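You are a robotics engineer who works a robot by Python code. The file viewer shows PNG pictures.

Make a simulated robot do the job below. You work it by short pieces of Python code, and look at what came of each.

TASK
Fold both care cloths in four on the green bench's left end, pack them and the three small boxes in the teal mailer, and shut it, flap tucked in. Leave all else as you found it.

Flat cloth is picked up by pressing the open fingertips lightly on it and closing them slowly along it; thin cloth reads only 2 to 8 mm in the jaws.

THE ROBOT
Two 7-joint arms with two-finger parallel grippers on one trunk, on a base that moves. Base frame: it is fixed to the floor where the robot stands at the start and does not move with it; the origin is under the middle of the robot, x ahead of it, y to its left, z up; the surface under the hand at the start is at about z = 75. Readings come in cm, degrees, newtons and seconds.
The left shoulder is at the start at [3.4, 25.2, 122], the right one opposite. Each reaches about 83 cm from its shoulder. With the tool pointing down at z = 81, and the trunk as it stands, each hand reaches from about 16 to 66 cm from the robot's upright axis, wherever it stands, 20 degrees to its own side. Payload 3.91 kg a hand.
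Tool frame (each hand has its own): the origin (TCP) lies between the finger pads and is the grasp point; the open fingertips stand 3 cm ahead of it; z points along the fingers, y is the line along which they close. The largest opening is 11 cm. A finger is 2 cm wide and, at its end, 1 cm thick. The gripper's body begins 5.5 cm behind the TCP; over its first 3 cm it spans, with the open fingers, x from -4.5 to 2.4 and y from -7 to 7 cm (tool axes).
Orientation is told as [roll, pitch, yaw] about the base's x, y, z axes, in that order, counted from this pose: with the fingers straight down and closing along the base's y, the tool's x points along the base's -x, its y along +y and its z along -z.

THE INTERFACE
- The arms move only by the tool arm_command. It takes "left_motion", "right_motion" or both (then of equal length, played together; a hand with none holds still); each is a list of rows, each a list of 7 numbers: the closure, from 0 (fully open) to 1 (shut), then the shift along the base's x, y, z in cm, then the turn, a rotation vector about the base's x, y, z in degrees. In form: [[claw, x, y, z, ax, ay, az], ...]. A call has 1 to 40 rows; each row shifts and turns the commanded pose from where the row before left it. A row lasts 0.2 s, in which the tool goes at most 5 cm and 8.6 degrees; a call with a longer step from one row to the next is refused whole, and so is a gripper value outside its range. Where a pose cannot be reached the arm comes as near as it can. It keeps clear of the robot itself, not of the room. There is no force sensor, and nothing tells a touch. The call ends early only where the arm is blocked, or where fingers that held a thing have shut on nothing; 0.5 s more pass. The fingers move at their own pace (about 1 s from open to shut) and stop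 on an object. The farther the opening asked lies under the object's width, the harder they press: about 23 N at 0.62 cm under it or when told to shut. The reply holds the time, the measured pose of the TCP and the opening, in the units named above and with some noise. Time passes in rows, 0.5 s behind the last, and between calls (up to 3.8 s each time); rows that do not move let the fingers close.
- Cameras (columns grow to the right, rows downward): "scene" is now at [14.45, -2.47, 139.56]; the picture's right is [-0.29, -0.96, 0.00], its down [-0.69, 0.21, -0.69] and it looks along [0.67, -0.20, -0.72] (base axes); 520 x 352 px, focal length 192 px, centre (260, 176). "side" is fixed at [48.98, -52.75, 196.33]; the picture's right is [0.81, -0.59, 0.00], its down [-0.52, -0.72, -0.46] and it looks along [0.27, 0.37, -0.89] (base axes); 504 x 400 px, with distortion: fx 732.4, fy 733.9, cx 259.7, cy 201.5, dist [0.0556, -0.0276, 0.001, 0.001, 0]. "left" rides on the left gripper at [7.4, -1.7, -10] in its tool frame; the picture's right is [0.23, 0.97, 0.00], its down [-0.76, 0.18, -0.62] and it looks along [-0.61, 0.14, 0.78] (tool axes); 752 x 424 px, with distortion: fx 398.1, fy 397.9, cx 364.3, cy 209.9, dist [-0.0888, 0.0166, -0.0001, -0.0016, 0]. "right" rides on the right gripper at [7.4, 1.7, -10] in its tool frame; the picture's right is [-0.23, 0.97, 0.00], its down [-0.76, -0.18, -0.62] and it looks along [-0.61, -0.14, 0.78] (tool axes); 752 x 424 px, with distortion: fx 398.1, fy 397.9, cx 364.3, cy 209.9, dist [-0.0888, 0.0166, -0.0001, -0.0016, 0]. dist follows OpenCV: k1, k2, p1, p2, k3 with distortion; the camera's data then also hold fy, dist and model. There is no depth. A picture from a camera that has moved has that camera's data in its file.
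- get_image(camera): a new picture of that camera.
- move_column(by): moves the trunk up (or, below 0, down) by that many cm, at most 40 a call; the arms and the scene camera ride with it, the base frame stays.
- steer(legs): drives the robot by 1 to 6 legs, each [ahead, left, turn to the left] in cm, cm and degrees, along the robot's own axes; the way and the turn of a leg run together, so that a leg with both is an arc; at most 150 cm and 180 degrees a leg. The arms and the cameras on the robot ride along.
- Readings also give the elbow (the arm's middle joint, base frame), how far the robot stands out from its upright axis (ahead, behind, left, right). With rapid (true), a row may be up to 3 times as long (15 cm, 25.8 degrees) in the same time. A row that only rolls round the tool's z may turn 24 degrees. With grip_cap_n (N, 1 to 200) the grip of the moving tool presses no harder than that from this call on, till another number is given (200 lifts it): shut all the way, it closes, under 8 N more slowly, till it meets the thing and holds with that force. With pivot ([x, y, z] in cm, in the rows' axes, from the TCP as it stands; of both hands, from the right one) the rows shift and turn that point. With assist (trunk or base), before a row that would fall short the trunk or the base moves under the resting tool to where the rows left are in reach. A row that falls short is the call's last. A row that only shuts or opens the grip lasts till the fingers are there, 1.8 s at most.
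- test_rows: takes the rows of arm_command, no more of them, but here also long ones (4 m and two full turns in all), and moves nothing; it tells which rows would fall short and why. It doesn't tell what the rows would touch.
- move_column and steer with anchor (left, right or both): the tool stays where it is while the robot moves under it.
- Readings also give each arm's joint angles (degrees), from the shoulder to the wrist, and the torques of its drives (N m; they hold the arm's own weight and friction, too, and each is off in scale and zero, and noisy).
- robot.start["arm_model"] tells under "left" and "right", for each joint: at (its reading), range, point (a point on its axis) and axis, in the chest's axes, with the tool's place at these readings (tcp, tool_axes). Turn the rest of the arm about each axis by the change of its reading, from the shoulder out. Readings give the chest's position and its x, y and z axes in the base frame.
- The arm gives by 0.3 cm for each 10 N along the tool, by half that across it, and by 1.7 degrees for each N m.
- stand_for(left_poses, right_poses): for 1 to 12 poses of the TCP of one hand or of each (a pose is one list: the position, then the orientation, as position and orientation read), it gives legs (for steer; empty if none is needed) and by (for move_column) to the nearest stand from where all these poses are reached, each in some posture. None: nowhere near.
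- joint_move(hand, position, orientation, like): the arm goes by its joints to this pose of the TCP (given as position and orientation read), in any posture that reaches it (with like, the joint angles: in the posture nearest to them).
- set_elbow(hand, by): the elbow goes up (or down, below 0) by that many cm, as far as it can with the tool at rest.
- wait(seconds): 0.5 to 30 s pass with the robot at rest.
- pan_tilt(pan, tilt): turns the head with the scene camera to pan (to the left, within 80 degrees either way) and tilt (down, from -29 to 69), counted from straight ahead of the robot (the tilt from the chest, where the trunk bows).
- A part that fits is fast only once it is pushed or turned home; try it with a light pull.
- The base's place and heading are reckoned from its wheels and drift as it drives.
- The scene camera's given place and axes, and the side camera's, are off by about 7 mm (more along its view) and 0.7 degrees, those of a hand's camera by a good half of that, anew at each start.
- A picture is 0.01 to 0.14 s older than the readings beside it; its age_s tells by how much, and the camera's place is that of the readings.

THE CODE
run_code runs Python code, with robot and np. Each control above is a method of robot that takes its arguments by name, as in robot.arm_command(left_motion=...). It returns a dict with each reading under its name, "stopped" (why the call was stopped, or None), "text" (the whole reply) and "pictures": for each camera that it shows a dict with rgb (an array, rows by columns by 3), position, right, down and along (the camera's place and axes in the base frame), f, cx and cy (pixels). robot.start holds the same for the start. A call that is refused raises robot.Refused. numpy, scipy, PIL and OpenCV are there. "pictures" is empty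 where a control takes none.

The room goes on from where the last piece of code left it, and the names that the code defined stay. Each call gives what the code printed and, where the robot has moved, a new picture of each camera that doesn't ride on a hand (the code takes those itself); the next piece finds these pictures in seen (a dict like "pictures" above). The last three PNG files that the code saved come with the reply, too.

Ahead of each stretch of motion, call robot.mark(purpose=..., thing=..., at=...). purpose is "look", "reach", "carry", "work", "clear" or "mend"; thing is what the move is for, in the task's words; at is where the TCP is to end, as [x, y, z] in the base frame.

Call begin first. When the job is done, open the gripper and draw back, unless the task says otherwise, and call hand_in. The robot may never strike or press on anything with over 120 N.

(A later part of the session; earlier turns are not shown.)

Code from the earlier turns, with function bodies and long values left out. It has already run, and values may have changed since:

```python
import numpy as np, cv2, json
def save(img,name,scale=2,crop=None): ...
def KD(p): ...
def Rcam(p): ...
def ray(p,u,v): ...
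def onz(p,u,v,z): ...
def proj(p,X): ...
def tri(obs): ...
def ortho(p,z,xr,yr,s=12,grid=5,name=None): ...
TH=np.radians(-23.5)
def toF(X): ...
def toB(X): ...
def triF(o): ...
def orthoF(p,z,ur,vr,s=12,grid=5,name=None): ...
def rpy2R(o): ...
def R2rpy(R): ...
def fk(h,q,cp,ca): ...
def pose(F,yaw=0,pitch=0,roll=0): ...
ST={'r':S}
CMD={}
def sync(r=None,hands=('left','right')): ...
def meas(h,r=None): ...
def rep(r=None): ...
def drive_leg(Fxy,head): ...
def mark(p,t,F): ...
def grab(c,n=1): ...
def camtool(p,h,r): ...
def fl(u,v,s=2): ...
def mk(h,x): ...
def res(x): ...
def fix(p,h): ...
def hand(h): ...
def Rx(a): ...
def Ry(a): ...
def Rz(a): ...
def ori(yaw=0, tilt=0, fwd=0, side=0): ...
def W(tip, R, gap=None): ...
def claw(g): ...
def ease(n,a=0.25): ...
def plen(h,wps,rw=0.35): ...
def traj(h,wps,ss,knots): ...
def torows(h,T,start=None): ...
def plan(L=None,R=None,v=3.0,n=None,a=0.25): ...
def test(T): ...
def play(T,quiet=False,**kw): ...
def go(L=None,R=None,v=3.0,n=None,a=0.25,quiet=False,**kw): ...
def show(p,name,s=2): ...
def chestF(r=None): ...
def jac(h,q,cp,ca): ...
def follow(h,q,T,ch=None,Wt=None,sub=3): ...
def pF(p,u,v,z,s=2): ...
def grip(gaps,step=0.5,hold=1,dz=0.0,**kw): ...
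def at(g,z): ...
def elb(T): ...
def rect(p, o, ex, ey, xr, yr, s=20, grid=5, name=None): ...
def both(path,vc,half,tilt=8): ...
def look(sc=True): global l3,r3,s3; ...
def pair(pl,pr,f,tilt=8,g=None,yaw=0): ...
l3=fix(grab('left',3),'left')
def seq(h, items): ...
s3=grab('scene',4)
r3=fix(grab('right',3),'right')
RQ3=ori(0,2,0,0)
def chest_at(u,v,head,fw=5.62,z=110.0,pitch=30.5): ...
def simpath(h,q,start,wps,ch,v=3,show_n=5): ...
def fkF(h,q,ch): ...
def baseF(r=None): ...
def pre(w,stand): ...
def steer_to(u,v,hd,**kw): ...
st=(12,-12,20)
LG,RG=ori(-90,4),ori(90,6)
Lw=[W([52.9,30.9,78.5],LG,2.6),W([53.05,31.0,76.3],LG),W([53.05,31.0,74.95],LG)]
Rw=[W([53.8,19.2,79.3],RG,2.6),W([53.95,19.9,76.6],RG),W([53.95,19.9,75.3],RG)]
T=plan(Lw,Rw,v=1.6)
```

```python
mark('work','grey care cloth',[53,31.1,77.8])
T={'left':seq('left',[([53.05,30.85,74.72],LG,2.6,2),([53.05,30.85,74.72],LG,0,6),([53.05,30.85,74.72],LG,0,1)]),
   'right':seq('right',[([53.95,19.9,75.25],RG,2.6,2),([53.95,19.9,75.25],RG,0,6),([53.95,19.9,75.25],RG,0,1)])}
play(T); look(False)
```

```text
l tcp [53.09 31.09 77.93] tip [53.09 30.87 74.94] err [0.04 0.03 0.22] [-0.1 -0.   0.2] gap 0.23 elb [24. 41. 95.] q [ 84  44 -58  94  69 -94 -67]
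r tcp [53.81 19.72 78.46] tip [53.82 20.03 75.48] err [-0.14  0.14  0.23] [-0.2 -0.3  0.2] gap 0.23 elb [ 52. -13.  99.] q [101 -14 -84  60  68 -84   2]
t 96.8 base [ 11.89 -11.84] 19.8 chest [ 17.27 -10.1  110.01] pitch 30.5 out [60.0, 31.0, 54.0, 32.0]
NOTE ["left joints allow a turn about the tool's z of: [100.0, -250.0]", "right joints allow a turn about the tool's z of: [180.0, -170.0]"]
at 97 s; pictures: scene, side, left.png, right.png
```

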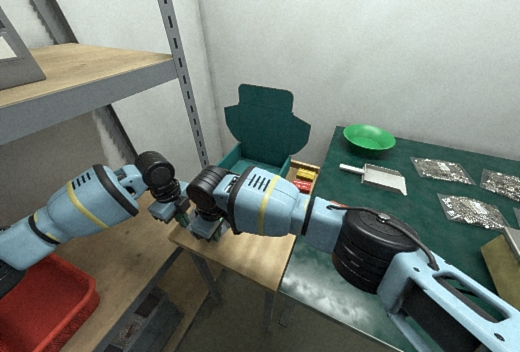

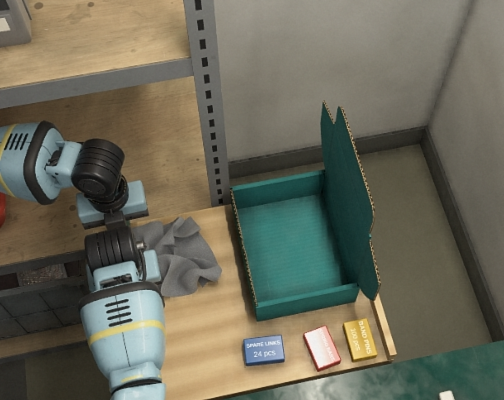

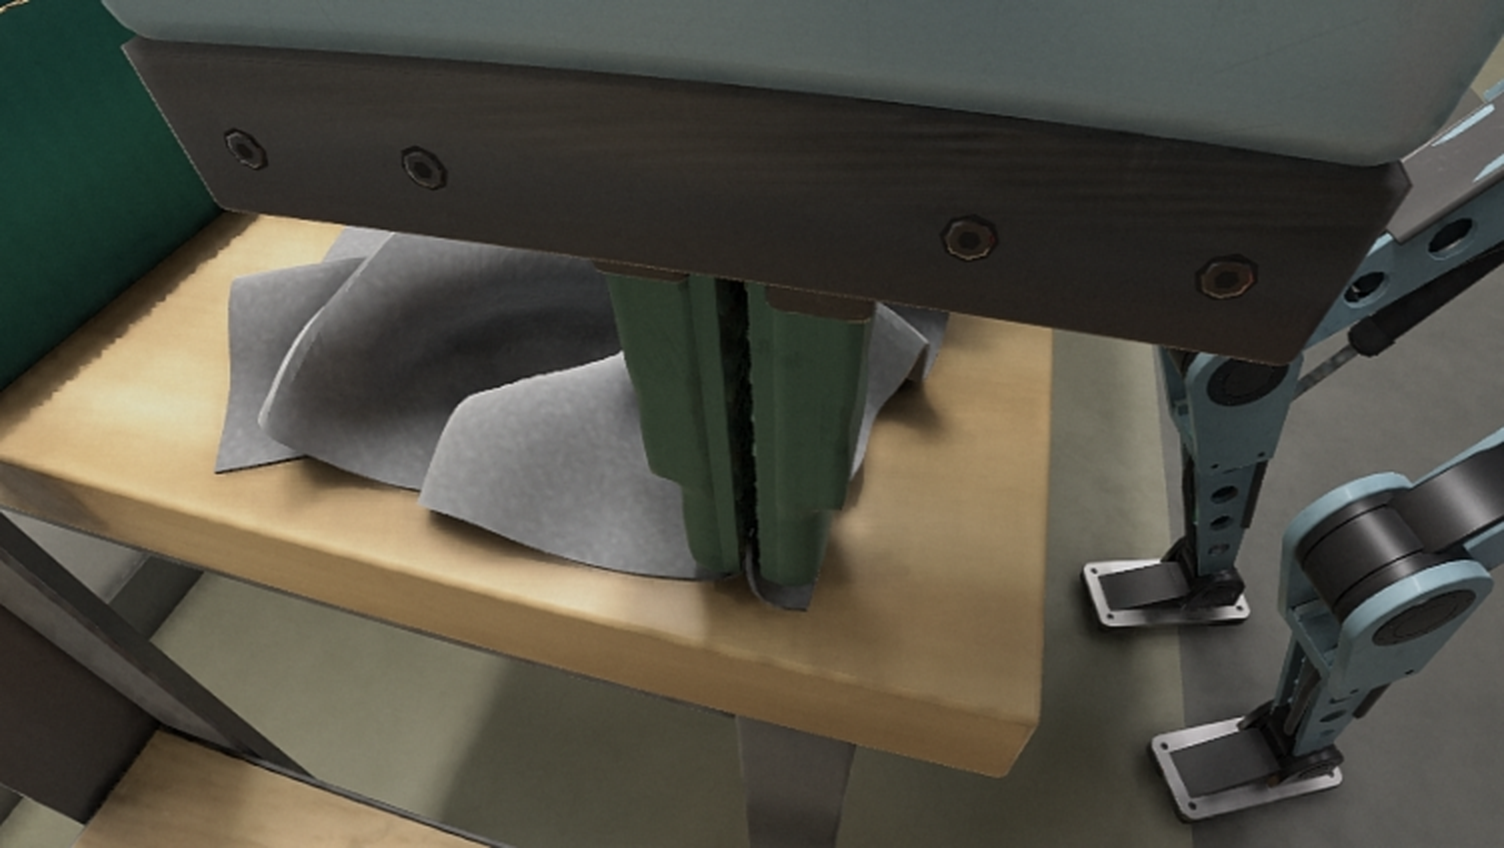

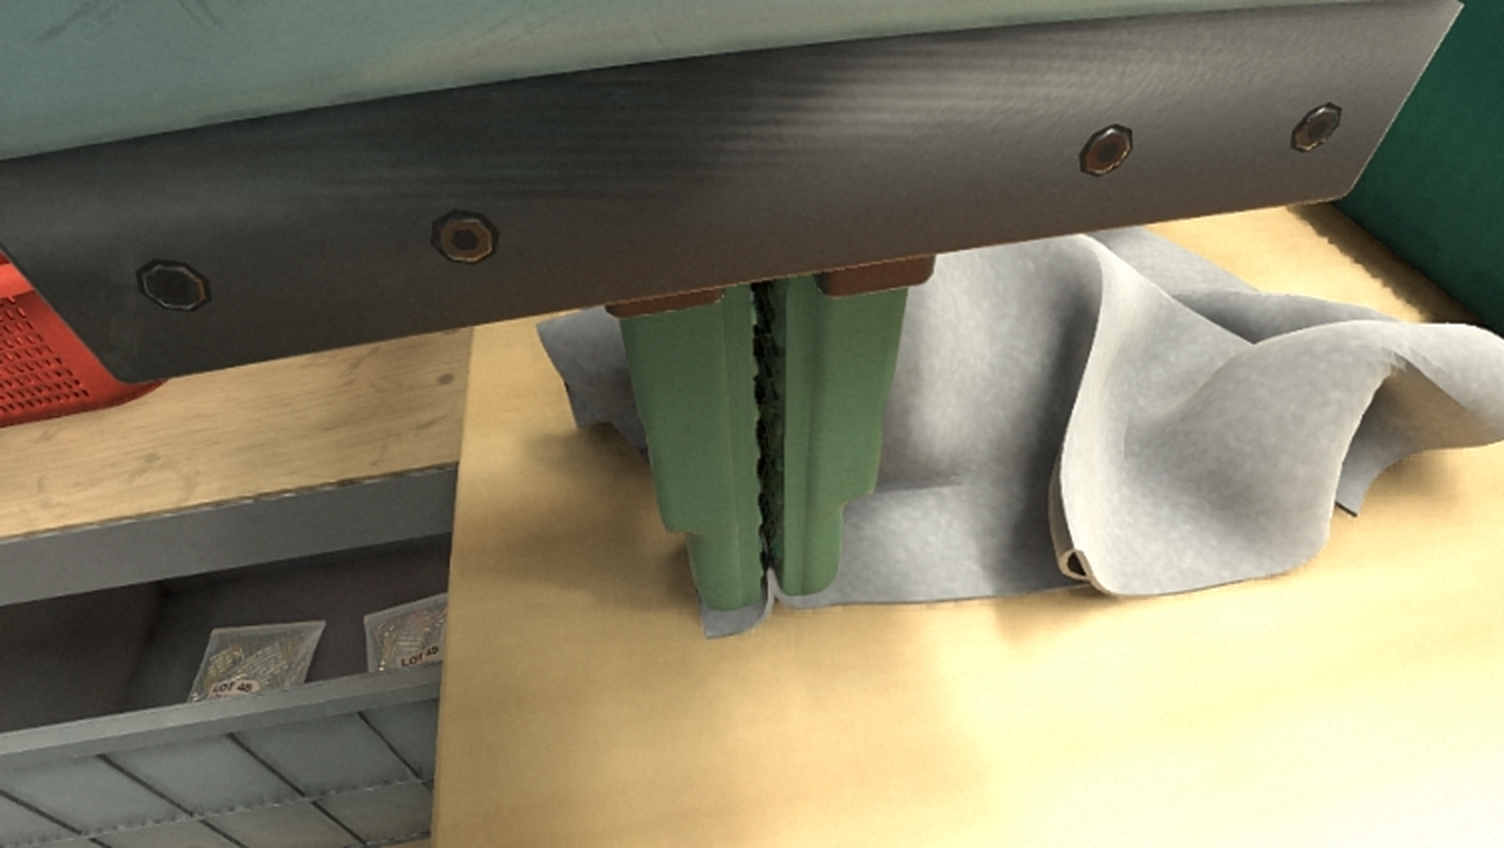

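```python
Lw=[W([52.6,30,77.5],ori(-90,4,2)),W([49.5,25.5,82],ori(-85,6,10))]
Rw=[W([53.4,17.8,78],ori(90,6,2)),W([52,8,82.4],ori(95,6,10))]
T=plan(Lw,Rw,v=2.4); test(T); elb(T)
mark('carry','grey care cloth',[50,7.7,85])
play(T,quiet=True)
steer_to(2,-15,0)
look()
```

```text
test 8 rows: every row is in reach
l 0 elb [23. 42. 95.] wr [53. 32. 97.] q [ 84.  44. -58.  95.  69. -95. -67.] e 0.0
l 1 elb [23. 42. 96.] wr [52. 32. 99.] q [ 85.  45. -57.  98.  69. -95. -65.] e 0.0
l 2 elb [23. 42. 96.] wr [ 51.  31. 100.] q [ 85.  46. -56. 102.  70. -96. -63.] e 0.0
l 4 elb [21. 43. 96.] wr [ 49.  30. 102.] q [ 84.  49. -54. 109.  71. -95. -56.] e 0.0
l 5 elb [21. 43. 96.] wr [ 47.  29. 103.] q [ 83.  50. -53. 113.  71. -95. -53.] e 0.0
l 6 elb [20. 43. 96.] wr [ 46.  28. 103.] q [ 82.  51. -53. 117.  70. -94. -50.] e 0.0
l 7 elb [20. 44. 96.] wr [ 46.  28. 104.] q [ 82.  51. -52. 118.  70. -94. -49.] e 0.0
r 0 elb [ 53. -14.  99.] wr [54. 17. 98.] q [101. -12. -83.  62.  68. -84.   3.] e 0.0
r 1 elb [ 54. -15.  99.] wr [53. 16. 99.] q [102. -10. -83.  69.  67. -87.   6.] e 0.0
r 2 elb [ 55. -16. 100.] wr [ 52.  14. 101.] q [103.  -7. -83.  75.  67. -89.   9.] e 0.0
r 4 elb [ 57. -19. 100.] wr [ 50.  11. 103.] q [105.  -0. -83.  89.  66. -92.  14.] e 0.0
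r 5 elb [ 57. -21. 101.] wr [ 49.   9. 103.] q [105.   3. -84.  95.  66. -94.  15.] e 0.0
r 6 elb [ 58. -23. 101.] wr [ 49.   7. 104.] q [106.   6. -84. 101.  66. -95.  17.] e 0.0
r 7 elb [ 58. -23. 101.] wr [ 48.   6. 104.] q [106.   7. -84. 103.  65. -96.  17.] e 0.0
NOTE ["left joints allow a turn about the tool's z of: [120.0, -230.0]", "right joints allow a turn about the tool's z of: [160.0, -190.0]"]
leg [-10.3  -1.4 -19.8]
l tcp [49.6   7.94 84.99] tip [50.    7.45 82.06] err [0.15 0.39 0.06] [-0.1  0.1 -0.1] gap 0.23 elb [28. 34. 96.] q [ 82  51 -52 118  70 -94 -49]
r tcp [45.8  -9.91 85.33] tip [46.38 -9.79 82.39] err [ 0.12  0.46 -0.01] [-0.1 -0.2  0.1] gap 0.23 elb [ 42. -41. 101.] q [106   7 -84 103  66 -95  18]
t 100.8 base [  1.78 -15.25] -0.1 chest [  7.66 -15.08 110.02] pitch 30.5 out [53.0, 30.0, 57.0, 32.0]
at 101 s; pictures: scene, side, left.png, right.png, scene.png
```

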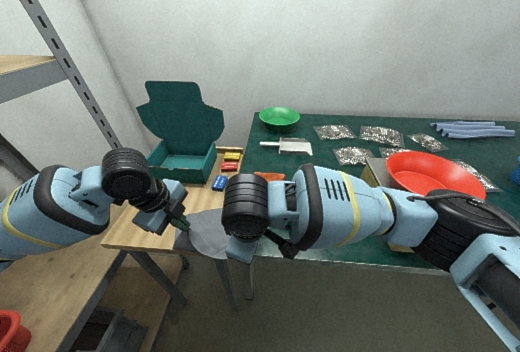

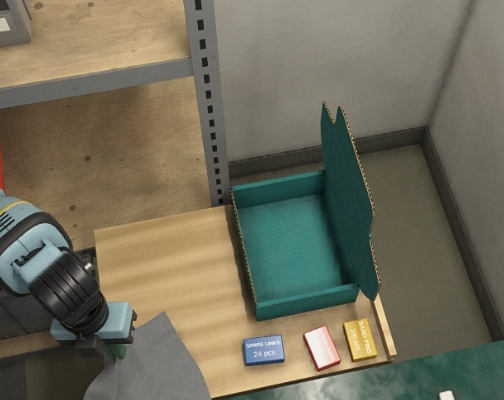

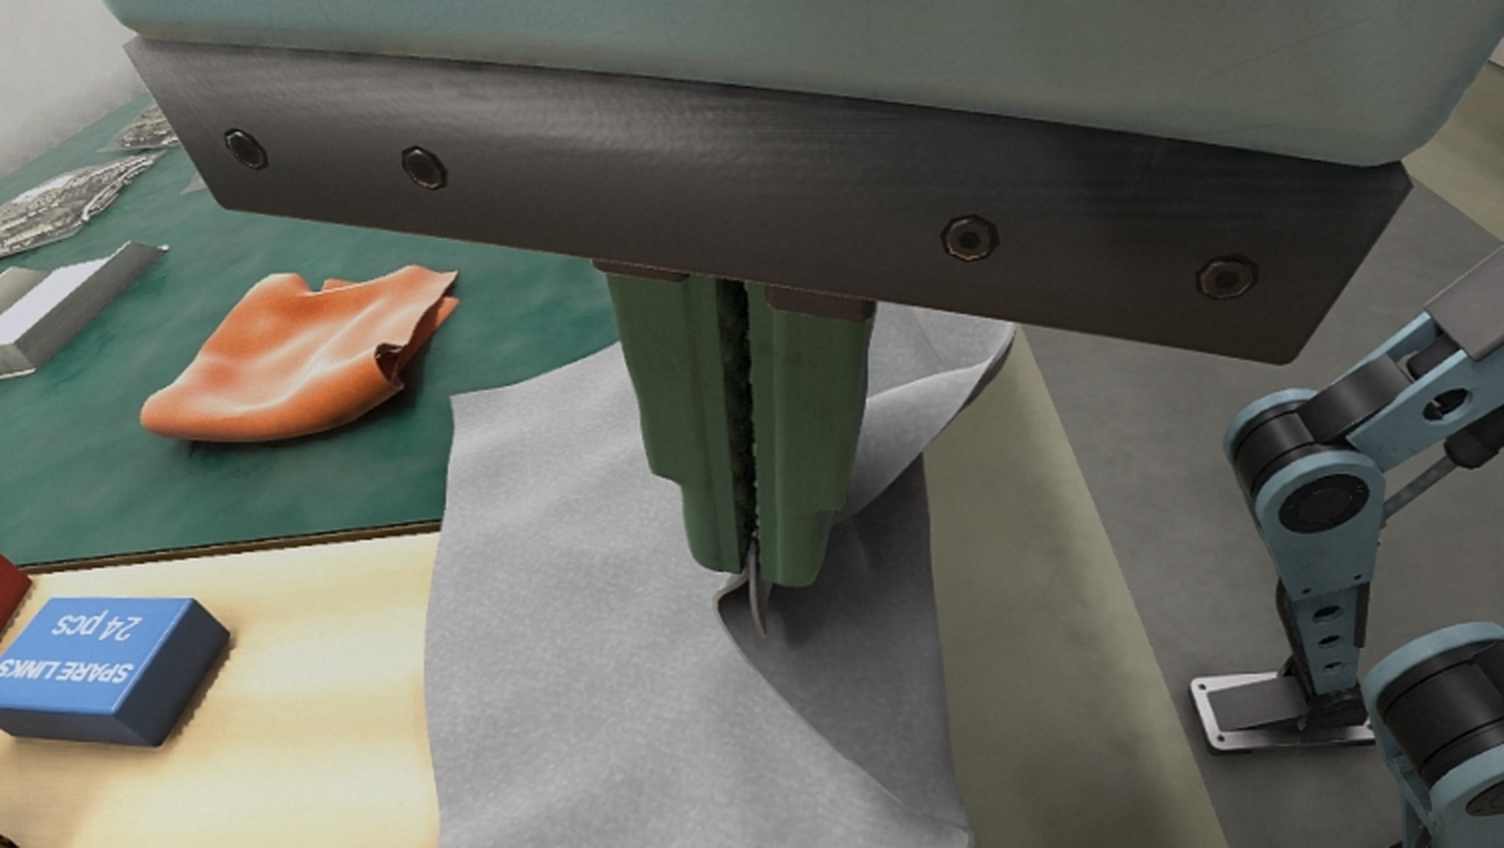

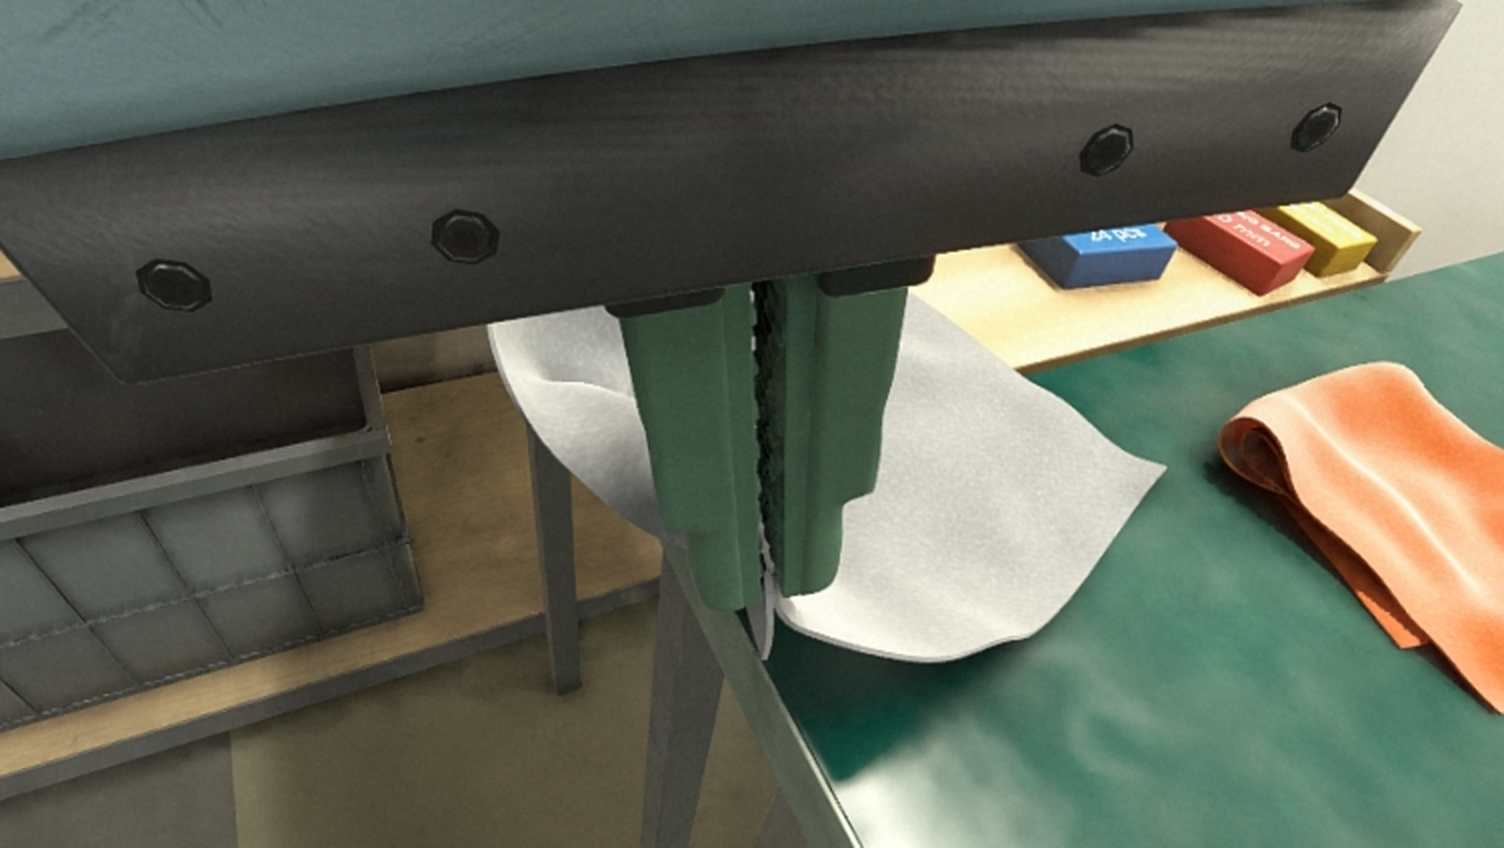

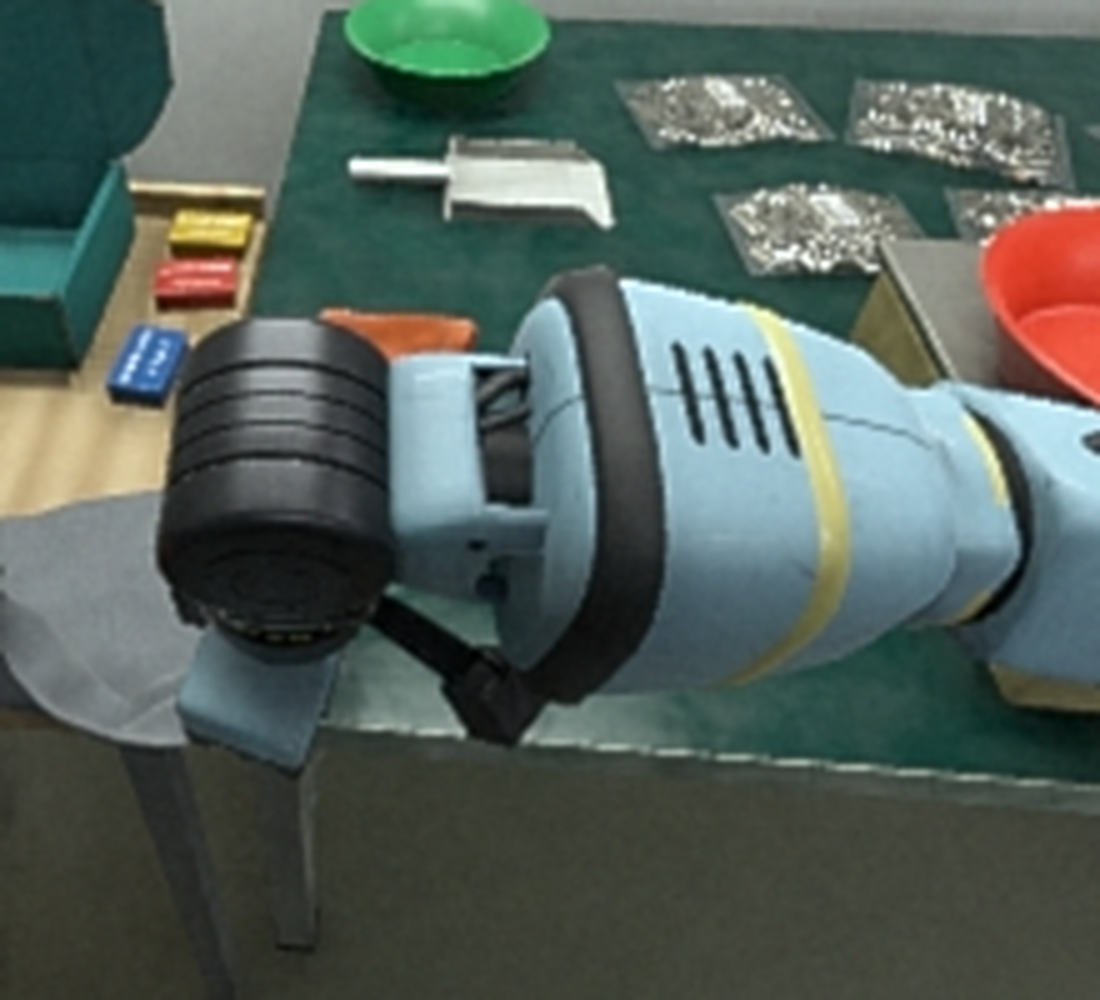

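```python
sync()
OFF=np.array([0.6,0,0.4])
Lw=[W([48.5,-1,87],ori(-95,7,20)),W([47.5,-8,94],ori(-90,8,30)),W([47.5,-9.2,97.5],ori(-90,8,34))]
Rw=[W([47.3,-19.5,87.4],ori(85,7,20)),W([48.1,-27.3,94.4],ori(90,8,30)),W([48.1,-28.8,97.9],ori(90,8,34))]
T=plan(Lw,Rw,v=2.4); test(T); elb(T)
```

```text
test 14 rows: every row is in reach
l 0 elb [29. 34. 96.] wr [ 47.  11. 104.] q [ 82.  50. -52. 119.  70. -94. -47.] e 0.0
l 2 elb [30. 33. 96.] wr [ 45.   8. 105.] q [ 83.  48. -53. 123.  66. -96. -40.] e 0.0
l 4 elb [32. 31. 95.] wr [ 43.   4. 106.] q [  85.   42.  -54.  127.   61. -100.  -29.] e 0.0
l 6 elb [34. 28. 95.] wr [ 41.   1. 108.] q [  88.   37.  -56.  130.   57. -105.  -20.] e 0.0
l 9 elb [38. 23. 97.] wr [ 37.  -4. 112.] q [  94.   27.  -57.  132.   53. -111.  -10.] e 0.0
l 11 elb [39. 21. 98.] wr [ 36.  -6. 114.] q [  98.   23.  -57.  133.   53. -115.   -6.] e 0.04
l 13 elb [ 40.  20. 100.] wr [ 35.  -6. 116.] q [ 101.   22.  -58.  133.   54. -115.   -5.] e 0.23
r 0 elb [ 42. -42. 101.] wr [ 42. -11. 104.] q [106.   8. -85. 105.  65. -95.  18.] e 0.0
r 2 elb [ 42. -45. 102.] wr [ 41. -15. 105.] q [107.  14. -84. 111.  64. -95.  15.] e 0.0
r 4 elb [ 41. -50. 103.] wr [ 40. -19. 107.] q [109.  22. -83. 120.  63. -94.  11.] e 0.0
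r 6 elb [ 39. -54. 104.] wr [ 39. -23. 108.] q [111.  29. -82. 126.  63. -93.   7.] e 0.0
r 9 elb [ 37. -59. 107.] wr [ 38. -29. 112.] q [115.  40. -78. 134.  65. -92.  -0.] e 0.0
r 11 elb [ 35. -61. 109.] wr [ 37. -31. 115.] q [118.  44. -75. 137.  66. -92.  -3.] e 0.0
r 13 elb [ 35. -62. 110.] wr [ 36. -32. 116.] q [120.  46. -74. 138.  67. -93.  -3.] e 0.0
at 101 s; pictures: scene, side
```

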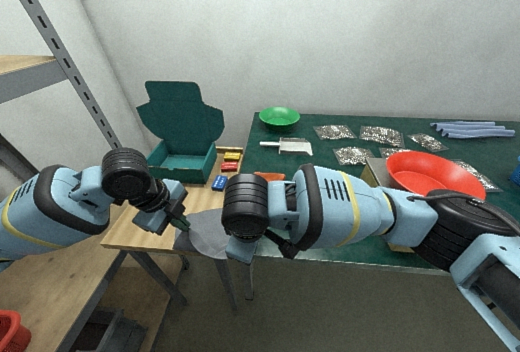

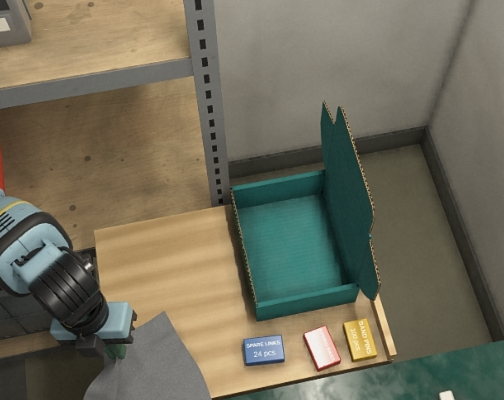

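```python
mark('carry','grey care cloth',Lw[-1][0])
play(T); look(); a=rect(s3,[48,0,0],[0,-1,0],[0,0,1],(-5,40),(62,106),22,5,'scene.png')
```

```text
l tcp [45.82 -8.78 99.96] tip [47.48 -9.19 97.49] err [-0.02  0.01 -0.  ] [0.1 0.  0.1] gap 0.23 elb [ 40.  23. 108.] q [ 117   28  -73  133   63 -101    5]
r tcp [ 46.39 -29.22 100.36] tip [ 48.05 -28.8   97.9 ] err [-0.05  0.   -0.  ] [0.1 0.1 0. ] gap 0.23 elb [ 35. -62. 109.] q [119  46 -73 138  67 -93  -4]
t 104.0 base [  1.74 -15.25] -0.2 chest [  7.61 -15.05 110.19] pitch 30.3 out [47.0, 30.0, 45.0, 54.0]
NOTE ["left joints allow a turn about the tool's z of: [190.0, -170.0]", "right joints allow a turn about the tool's z of: [180.0, -170.0]"]
at 107 s; pictures: scene, side, left.png, right.png, scene.png
```

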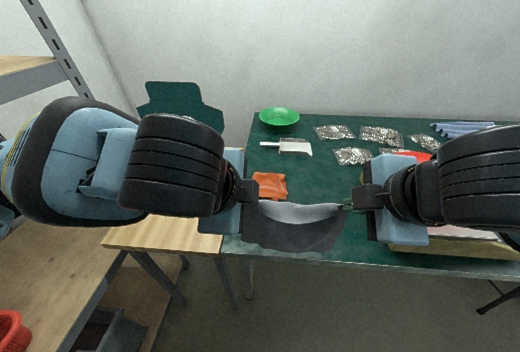

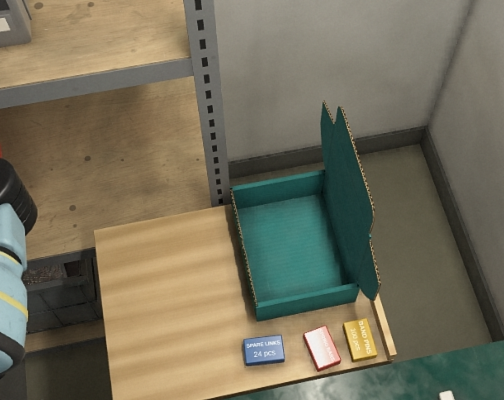

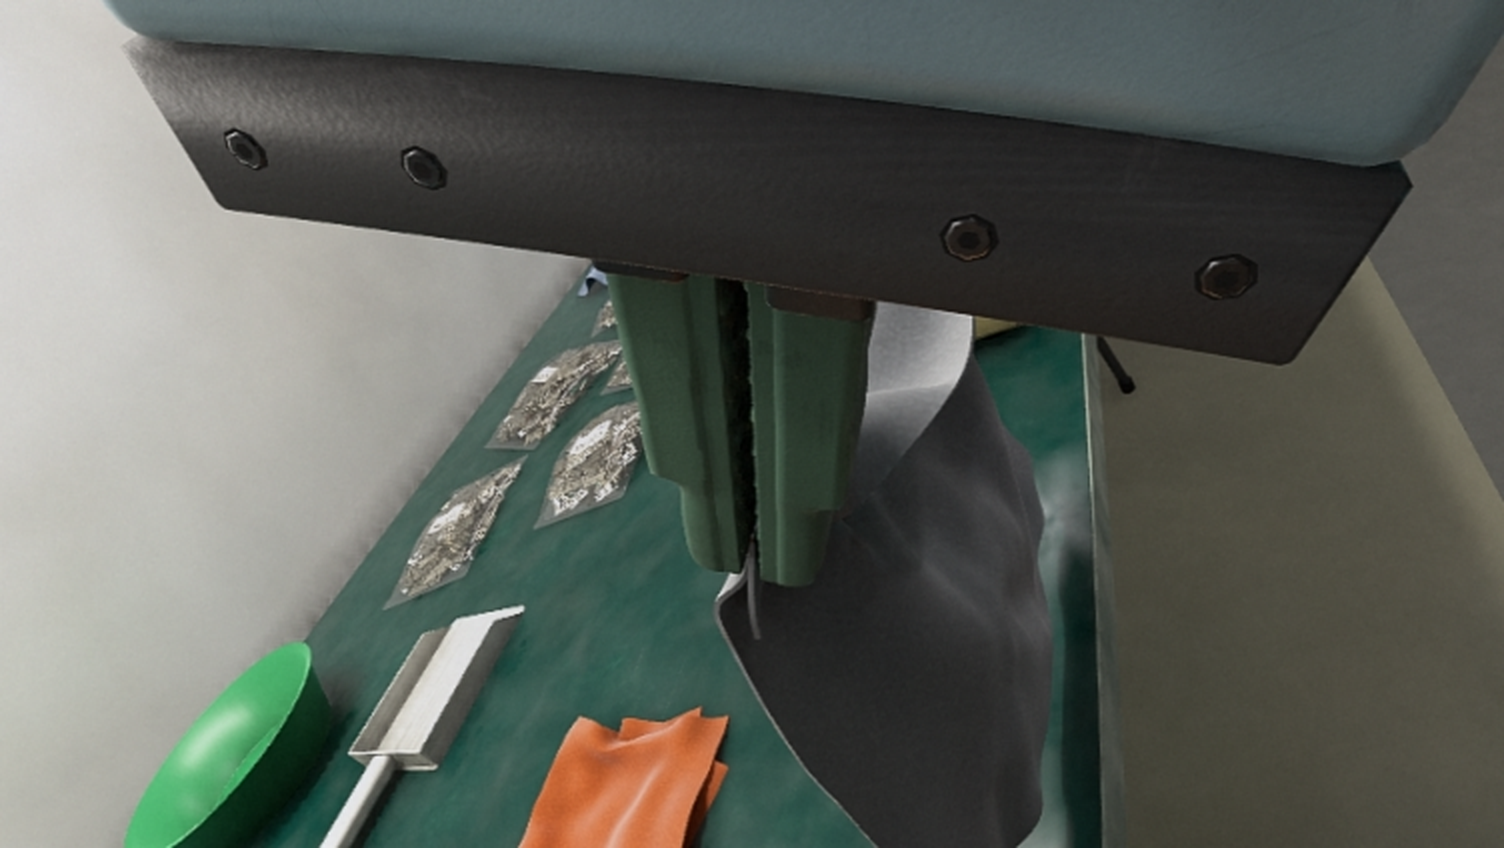

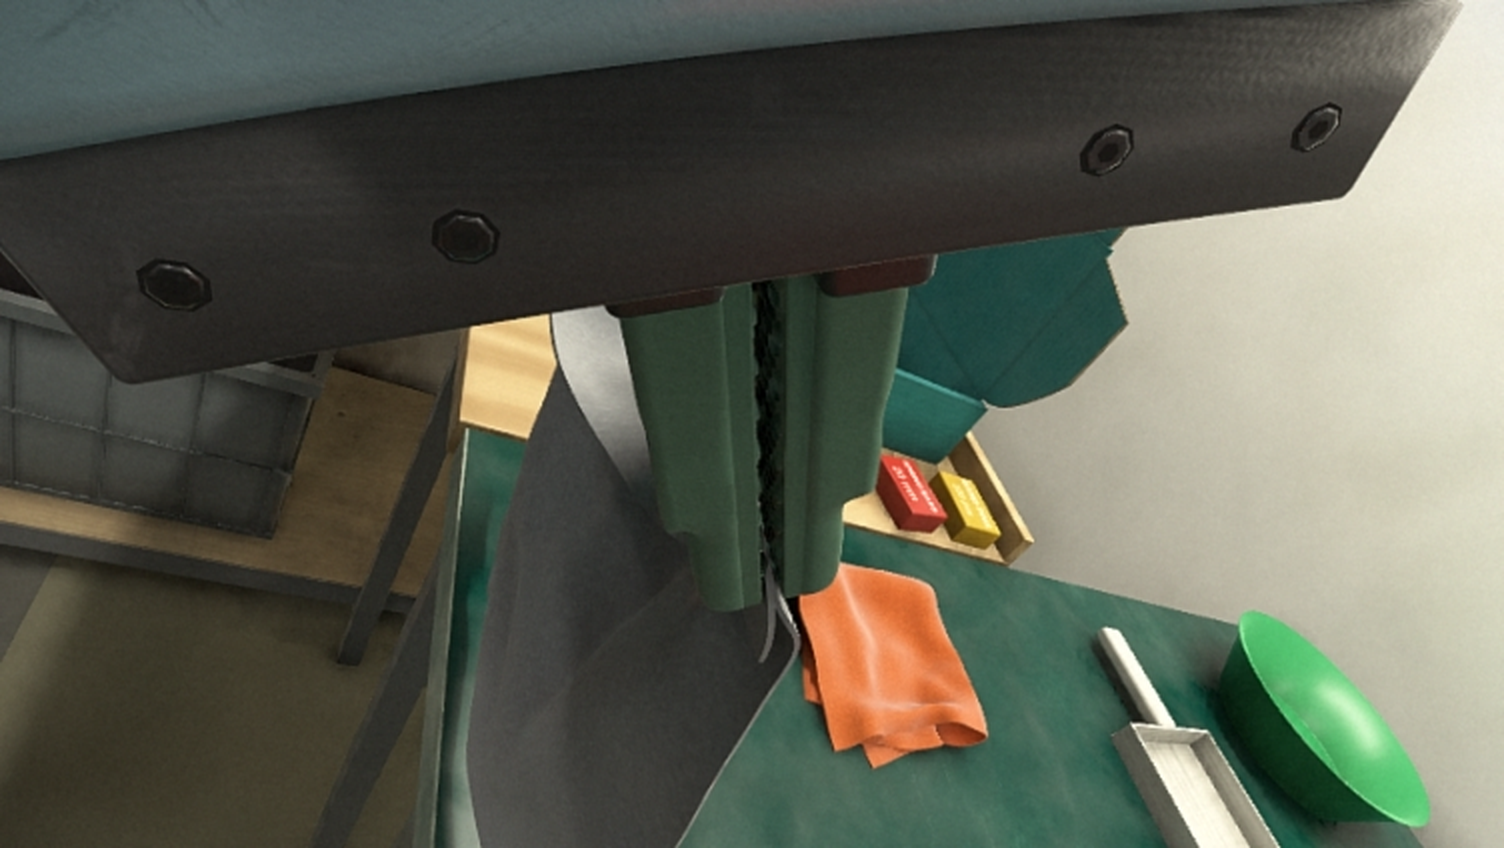

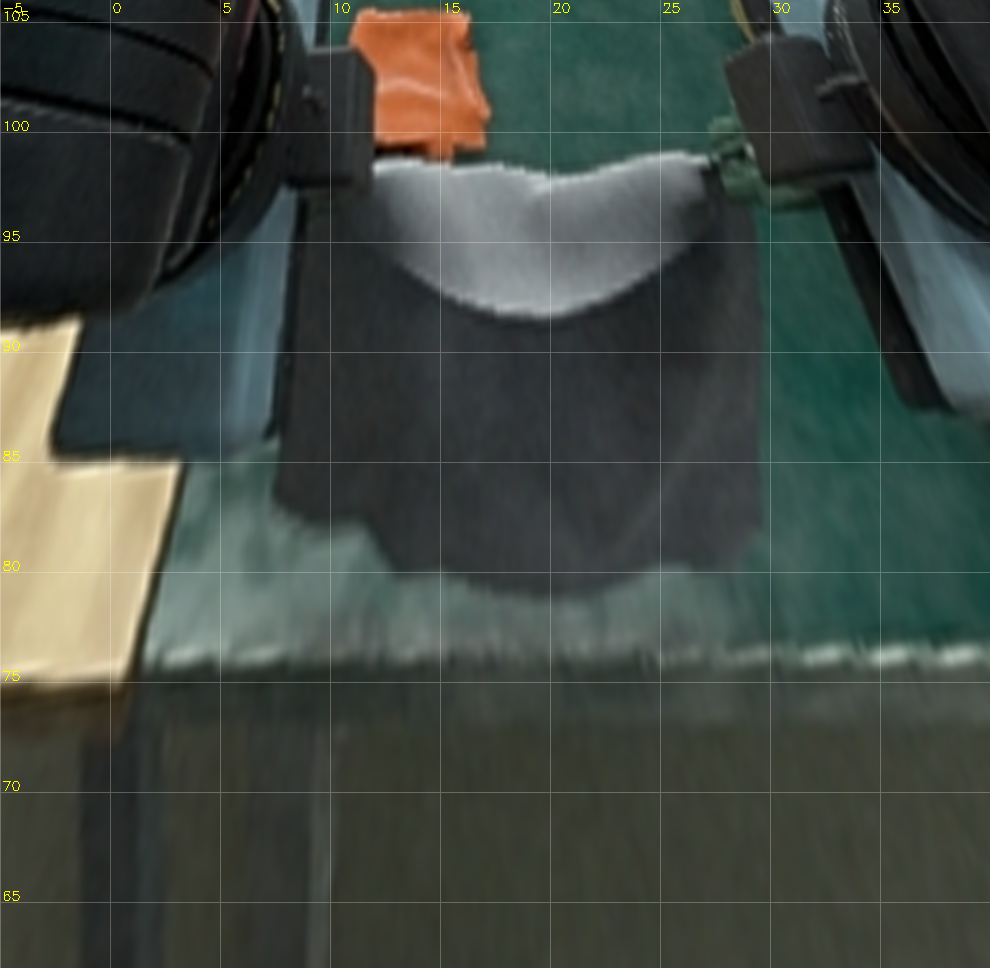

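```python
Lw,Rw=both([(45.3,95.5,27),(45.5,92.5,24),(51,90,25),(59,86,27),(66.3,82.6,28)],-19,10.35)
T=plan(Lw,Rw,v=1.7); test(T)
mark('work','grey care cloth',Lw[-1][0])
play(T); look(); a=orthoF(s3,75,(42,85),(-40,5),22,5,'scene.png')
```

```text
test 21 rows: every row is in reach
l tcp [64.87 -8.25 85.22] tip [66.26 -8.67 82.59] err [-0.04 -0.02 -0.  ] [ 0.1  0.1 -0.2] gap 0.23 elb [ 40.  21. 101.] q [105  24 -80  89  54 -74 -26]
r tcp [ 65.46 -29.8   85.62] tip [ 66.86 -29.37  83.  ] err [-0.04 -0.03 -0.  ] [ 0.3 -0.1  0. ] gap 0.23 elb [ 38. -57. 102.] q [106  35 -81  93  58 -69 -31]
t 111.1 base [  1.74 -15.25] -0.2 chest [  7.65 -15.08 110.08] pitch 30.4 out [66.0, 30.0, 43.0, 49.0]
NOTE ["left joints allow a turn about the tool's z of: [160.0, -250.0]", "right joints allow a turn about the tool's z of: [260.0, -150.0]"]
at 111 s; pictures: scene, side, left.png, right.png, scene.png
```

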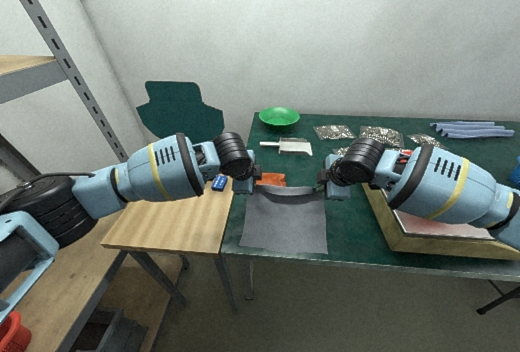

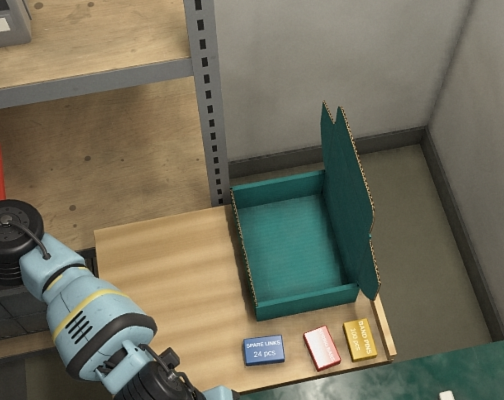

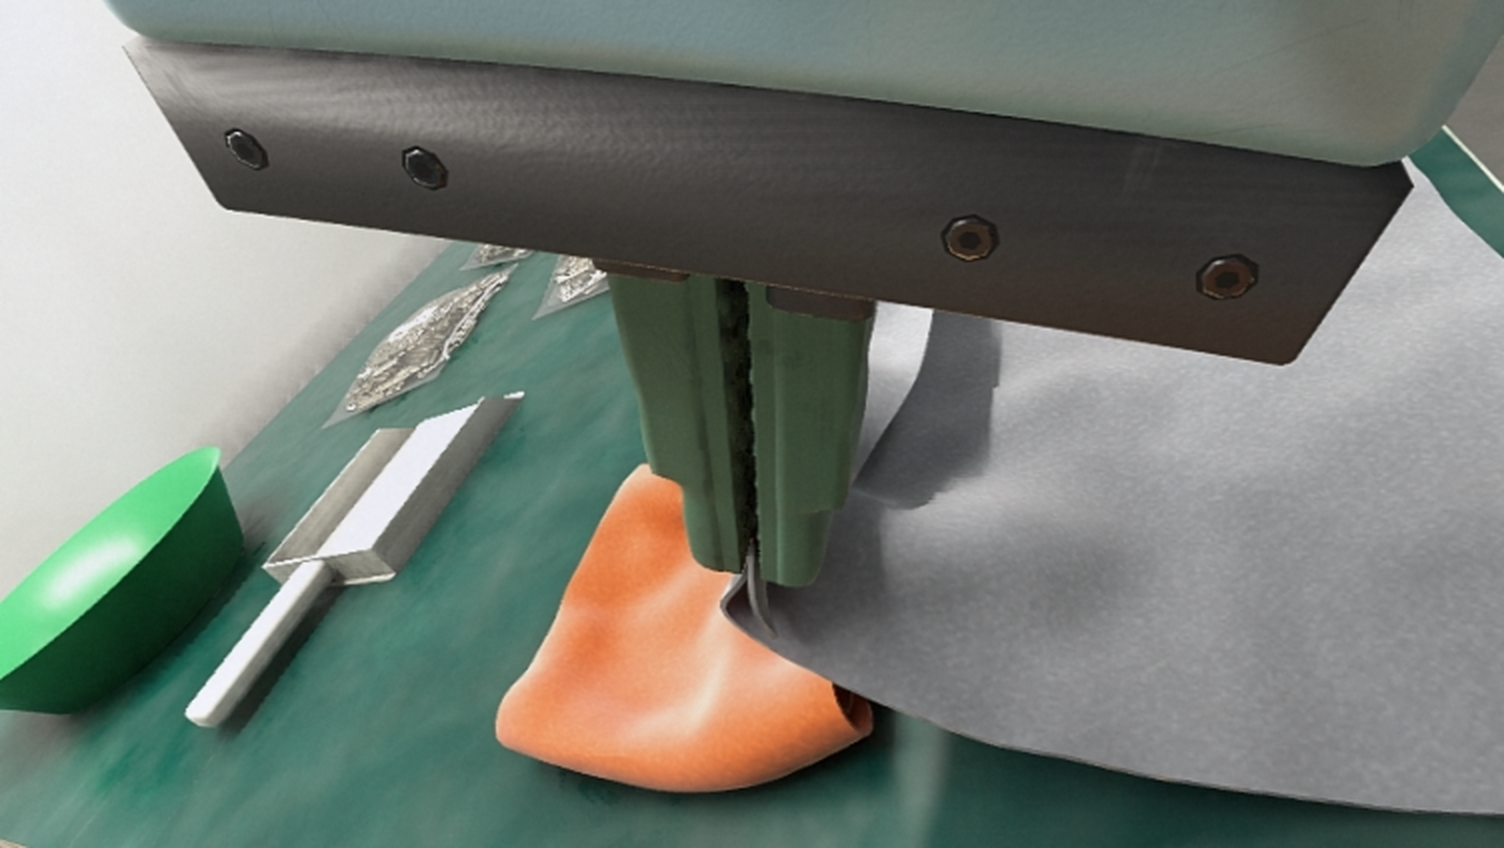

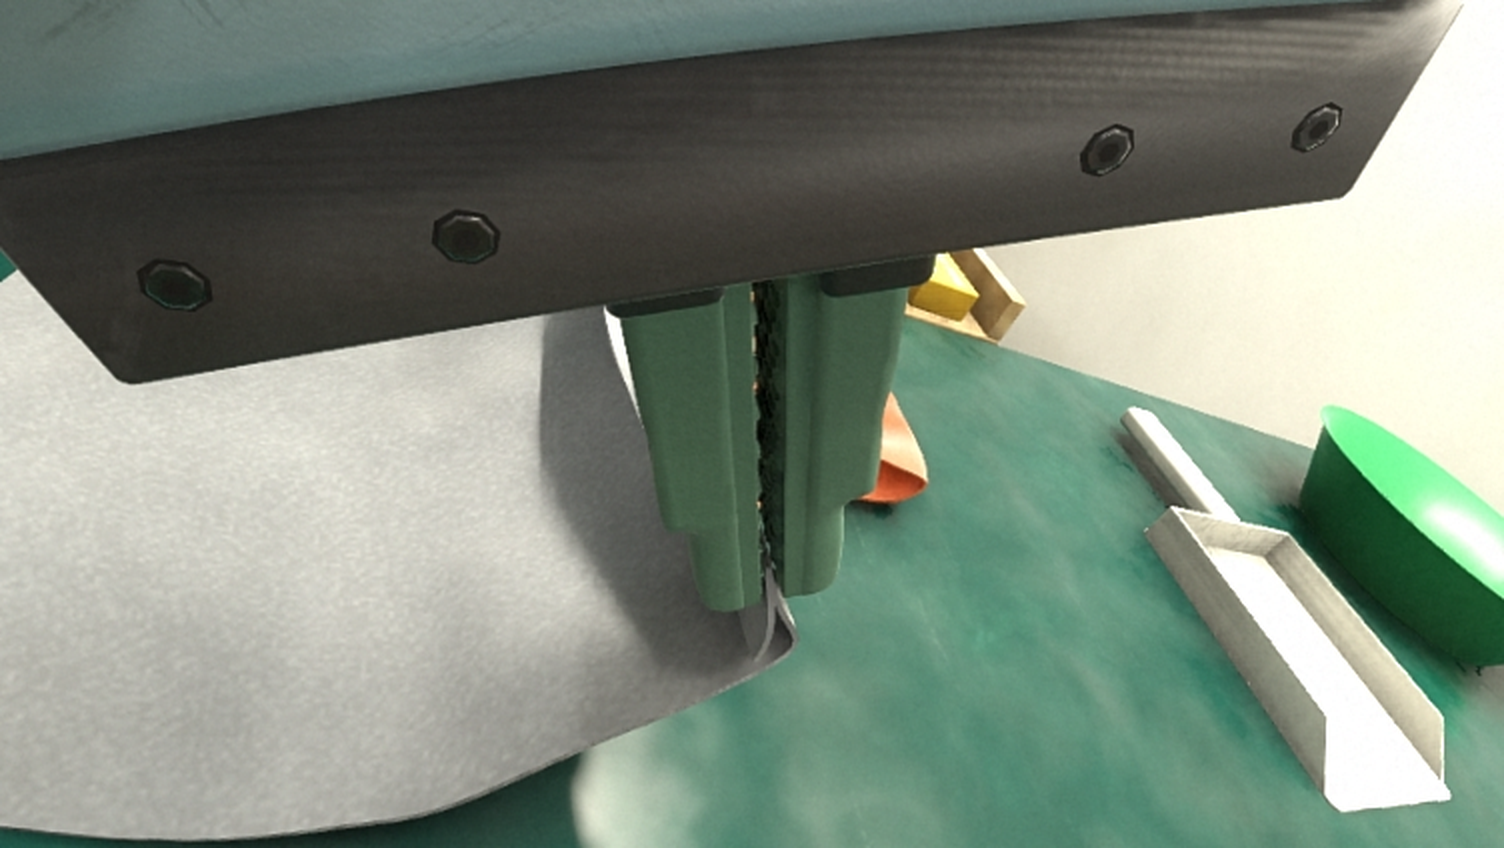

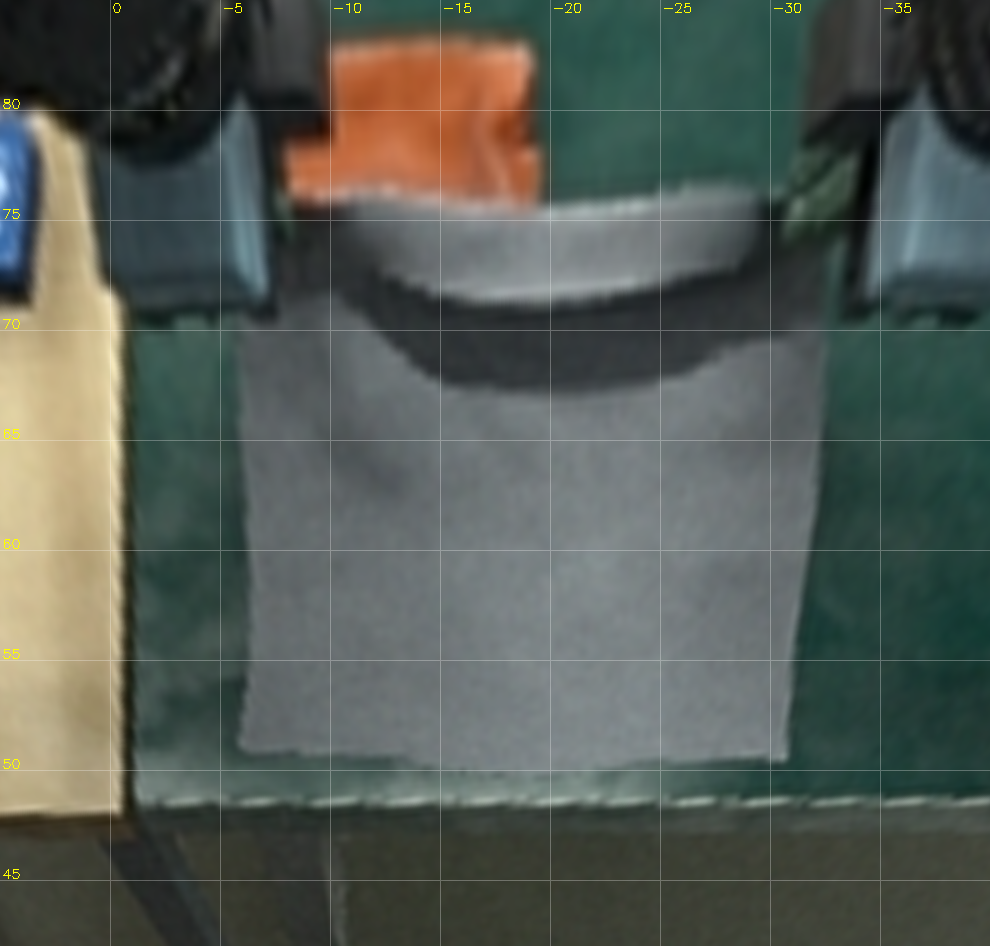

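```python
Lw,Rw=both([(62.2,83.2,36),(57.2,82,36),(53.6,78.7,28)],-18.6,10.75)
T=plan(Lw,Rw,v=1.5); test(T)
mark('work','grey care cloth',Lw[-1][0])
play(T); look(); a=orthoF(s3,75,(42,85),(-40,5),22,5,'scene.png')
```

```text
test 12 rows: every row is in reach
l tcp [52.18 -7.41 81.31] tip [53.58 -7.84 78.69] err [-0.02  0.03 -0.01] [-0.2 -0.2 -0.2] gap 0.23 elb [37. 26. 98.] q [ 98  33 -85 117  43 -80  -7]
r tcp [ 52.74 -29.78  81.76] tip [ 54.14 -29.37  79.14] err [-0.07 -0.01  0.04] [-0.2 -0.1 -0.2] gap 0.23 elb [ 34. -61. 100.] q [ 99  44 -85 121  46 -75 -12]
t 114.2 base [  1.74 -15.25] -0.2 chest [  7.65 -15.07 110.04] pitch 30.5 out [53.0, 30.0, 47.0, 53.0]
NOTE ["left joints allow a turn about the tool's z of: [210.0, -250.0]", "right joints allow a turn about the tool's z of: [260.0, -200.0]"]
at 114 s; pictures: scene, side, left.png, right.png, scene.png
```

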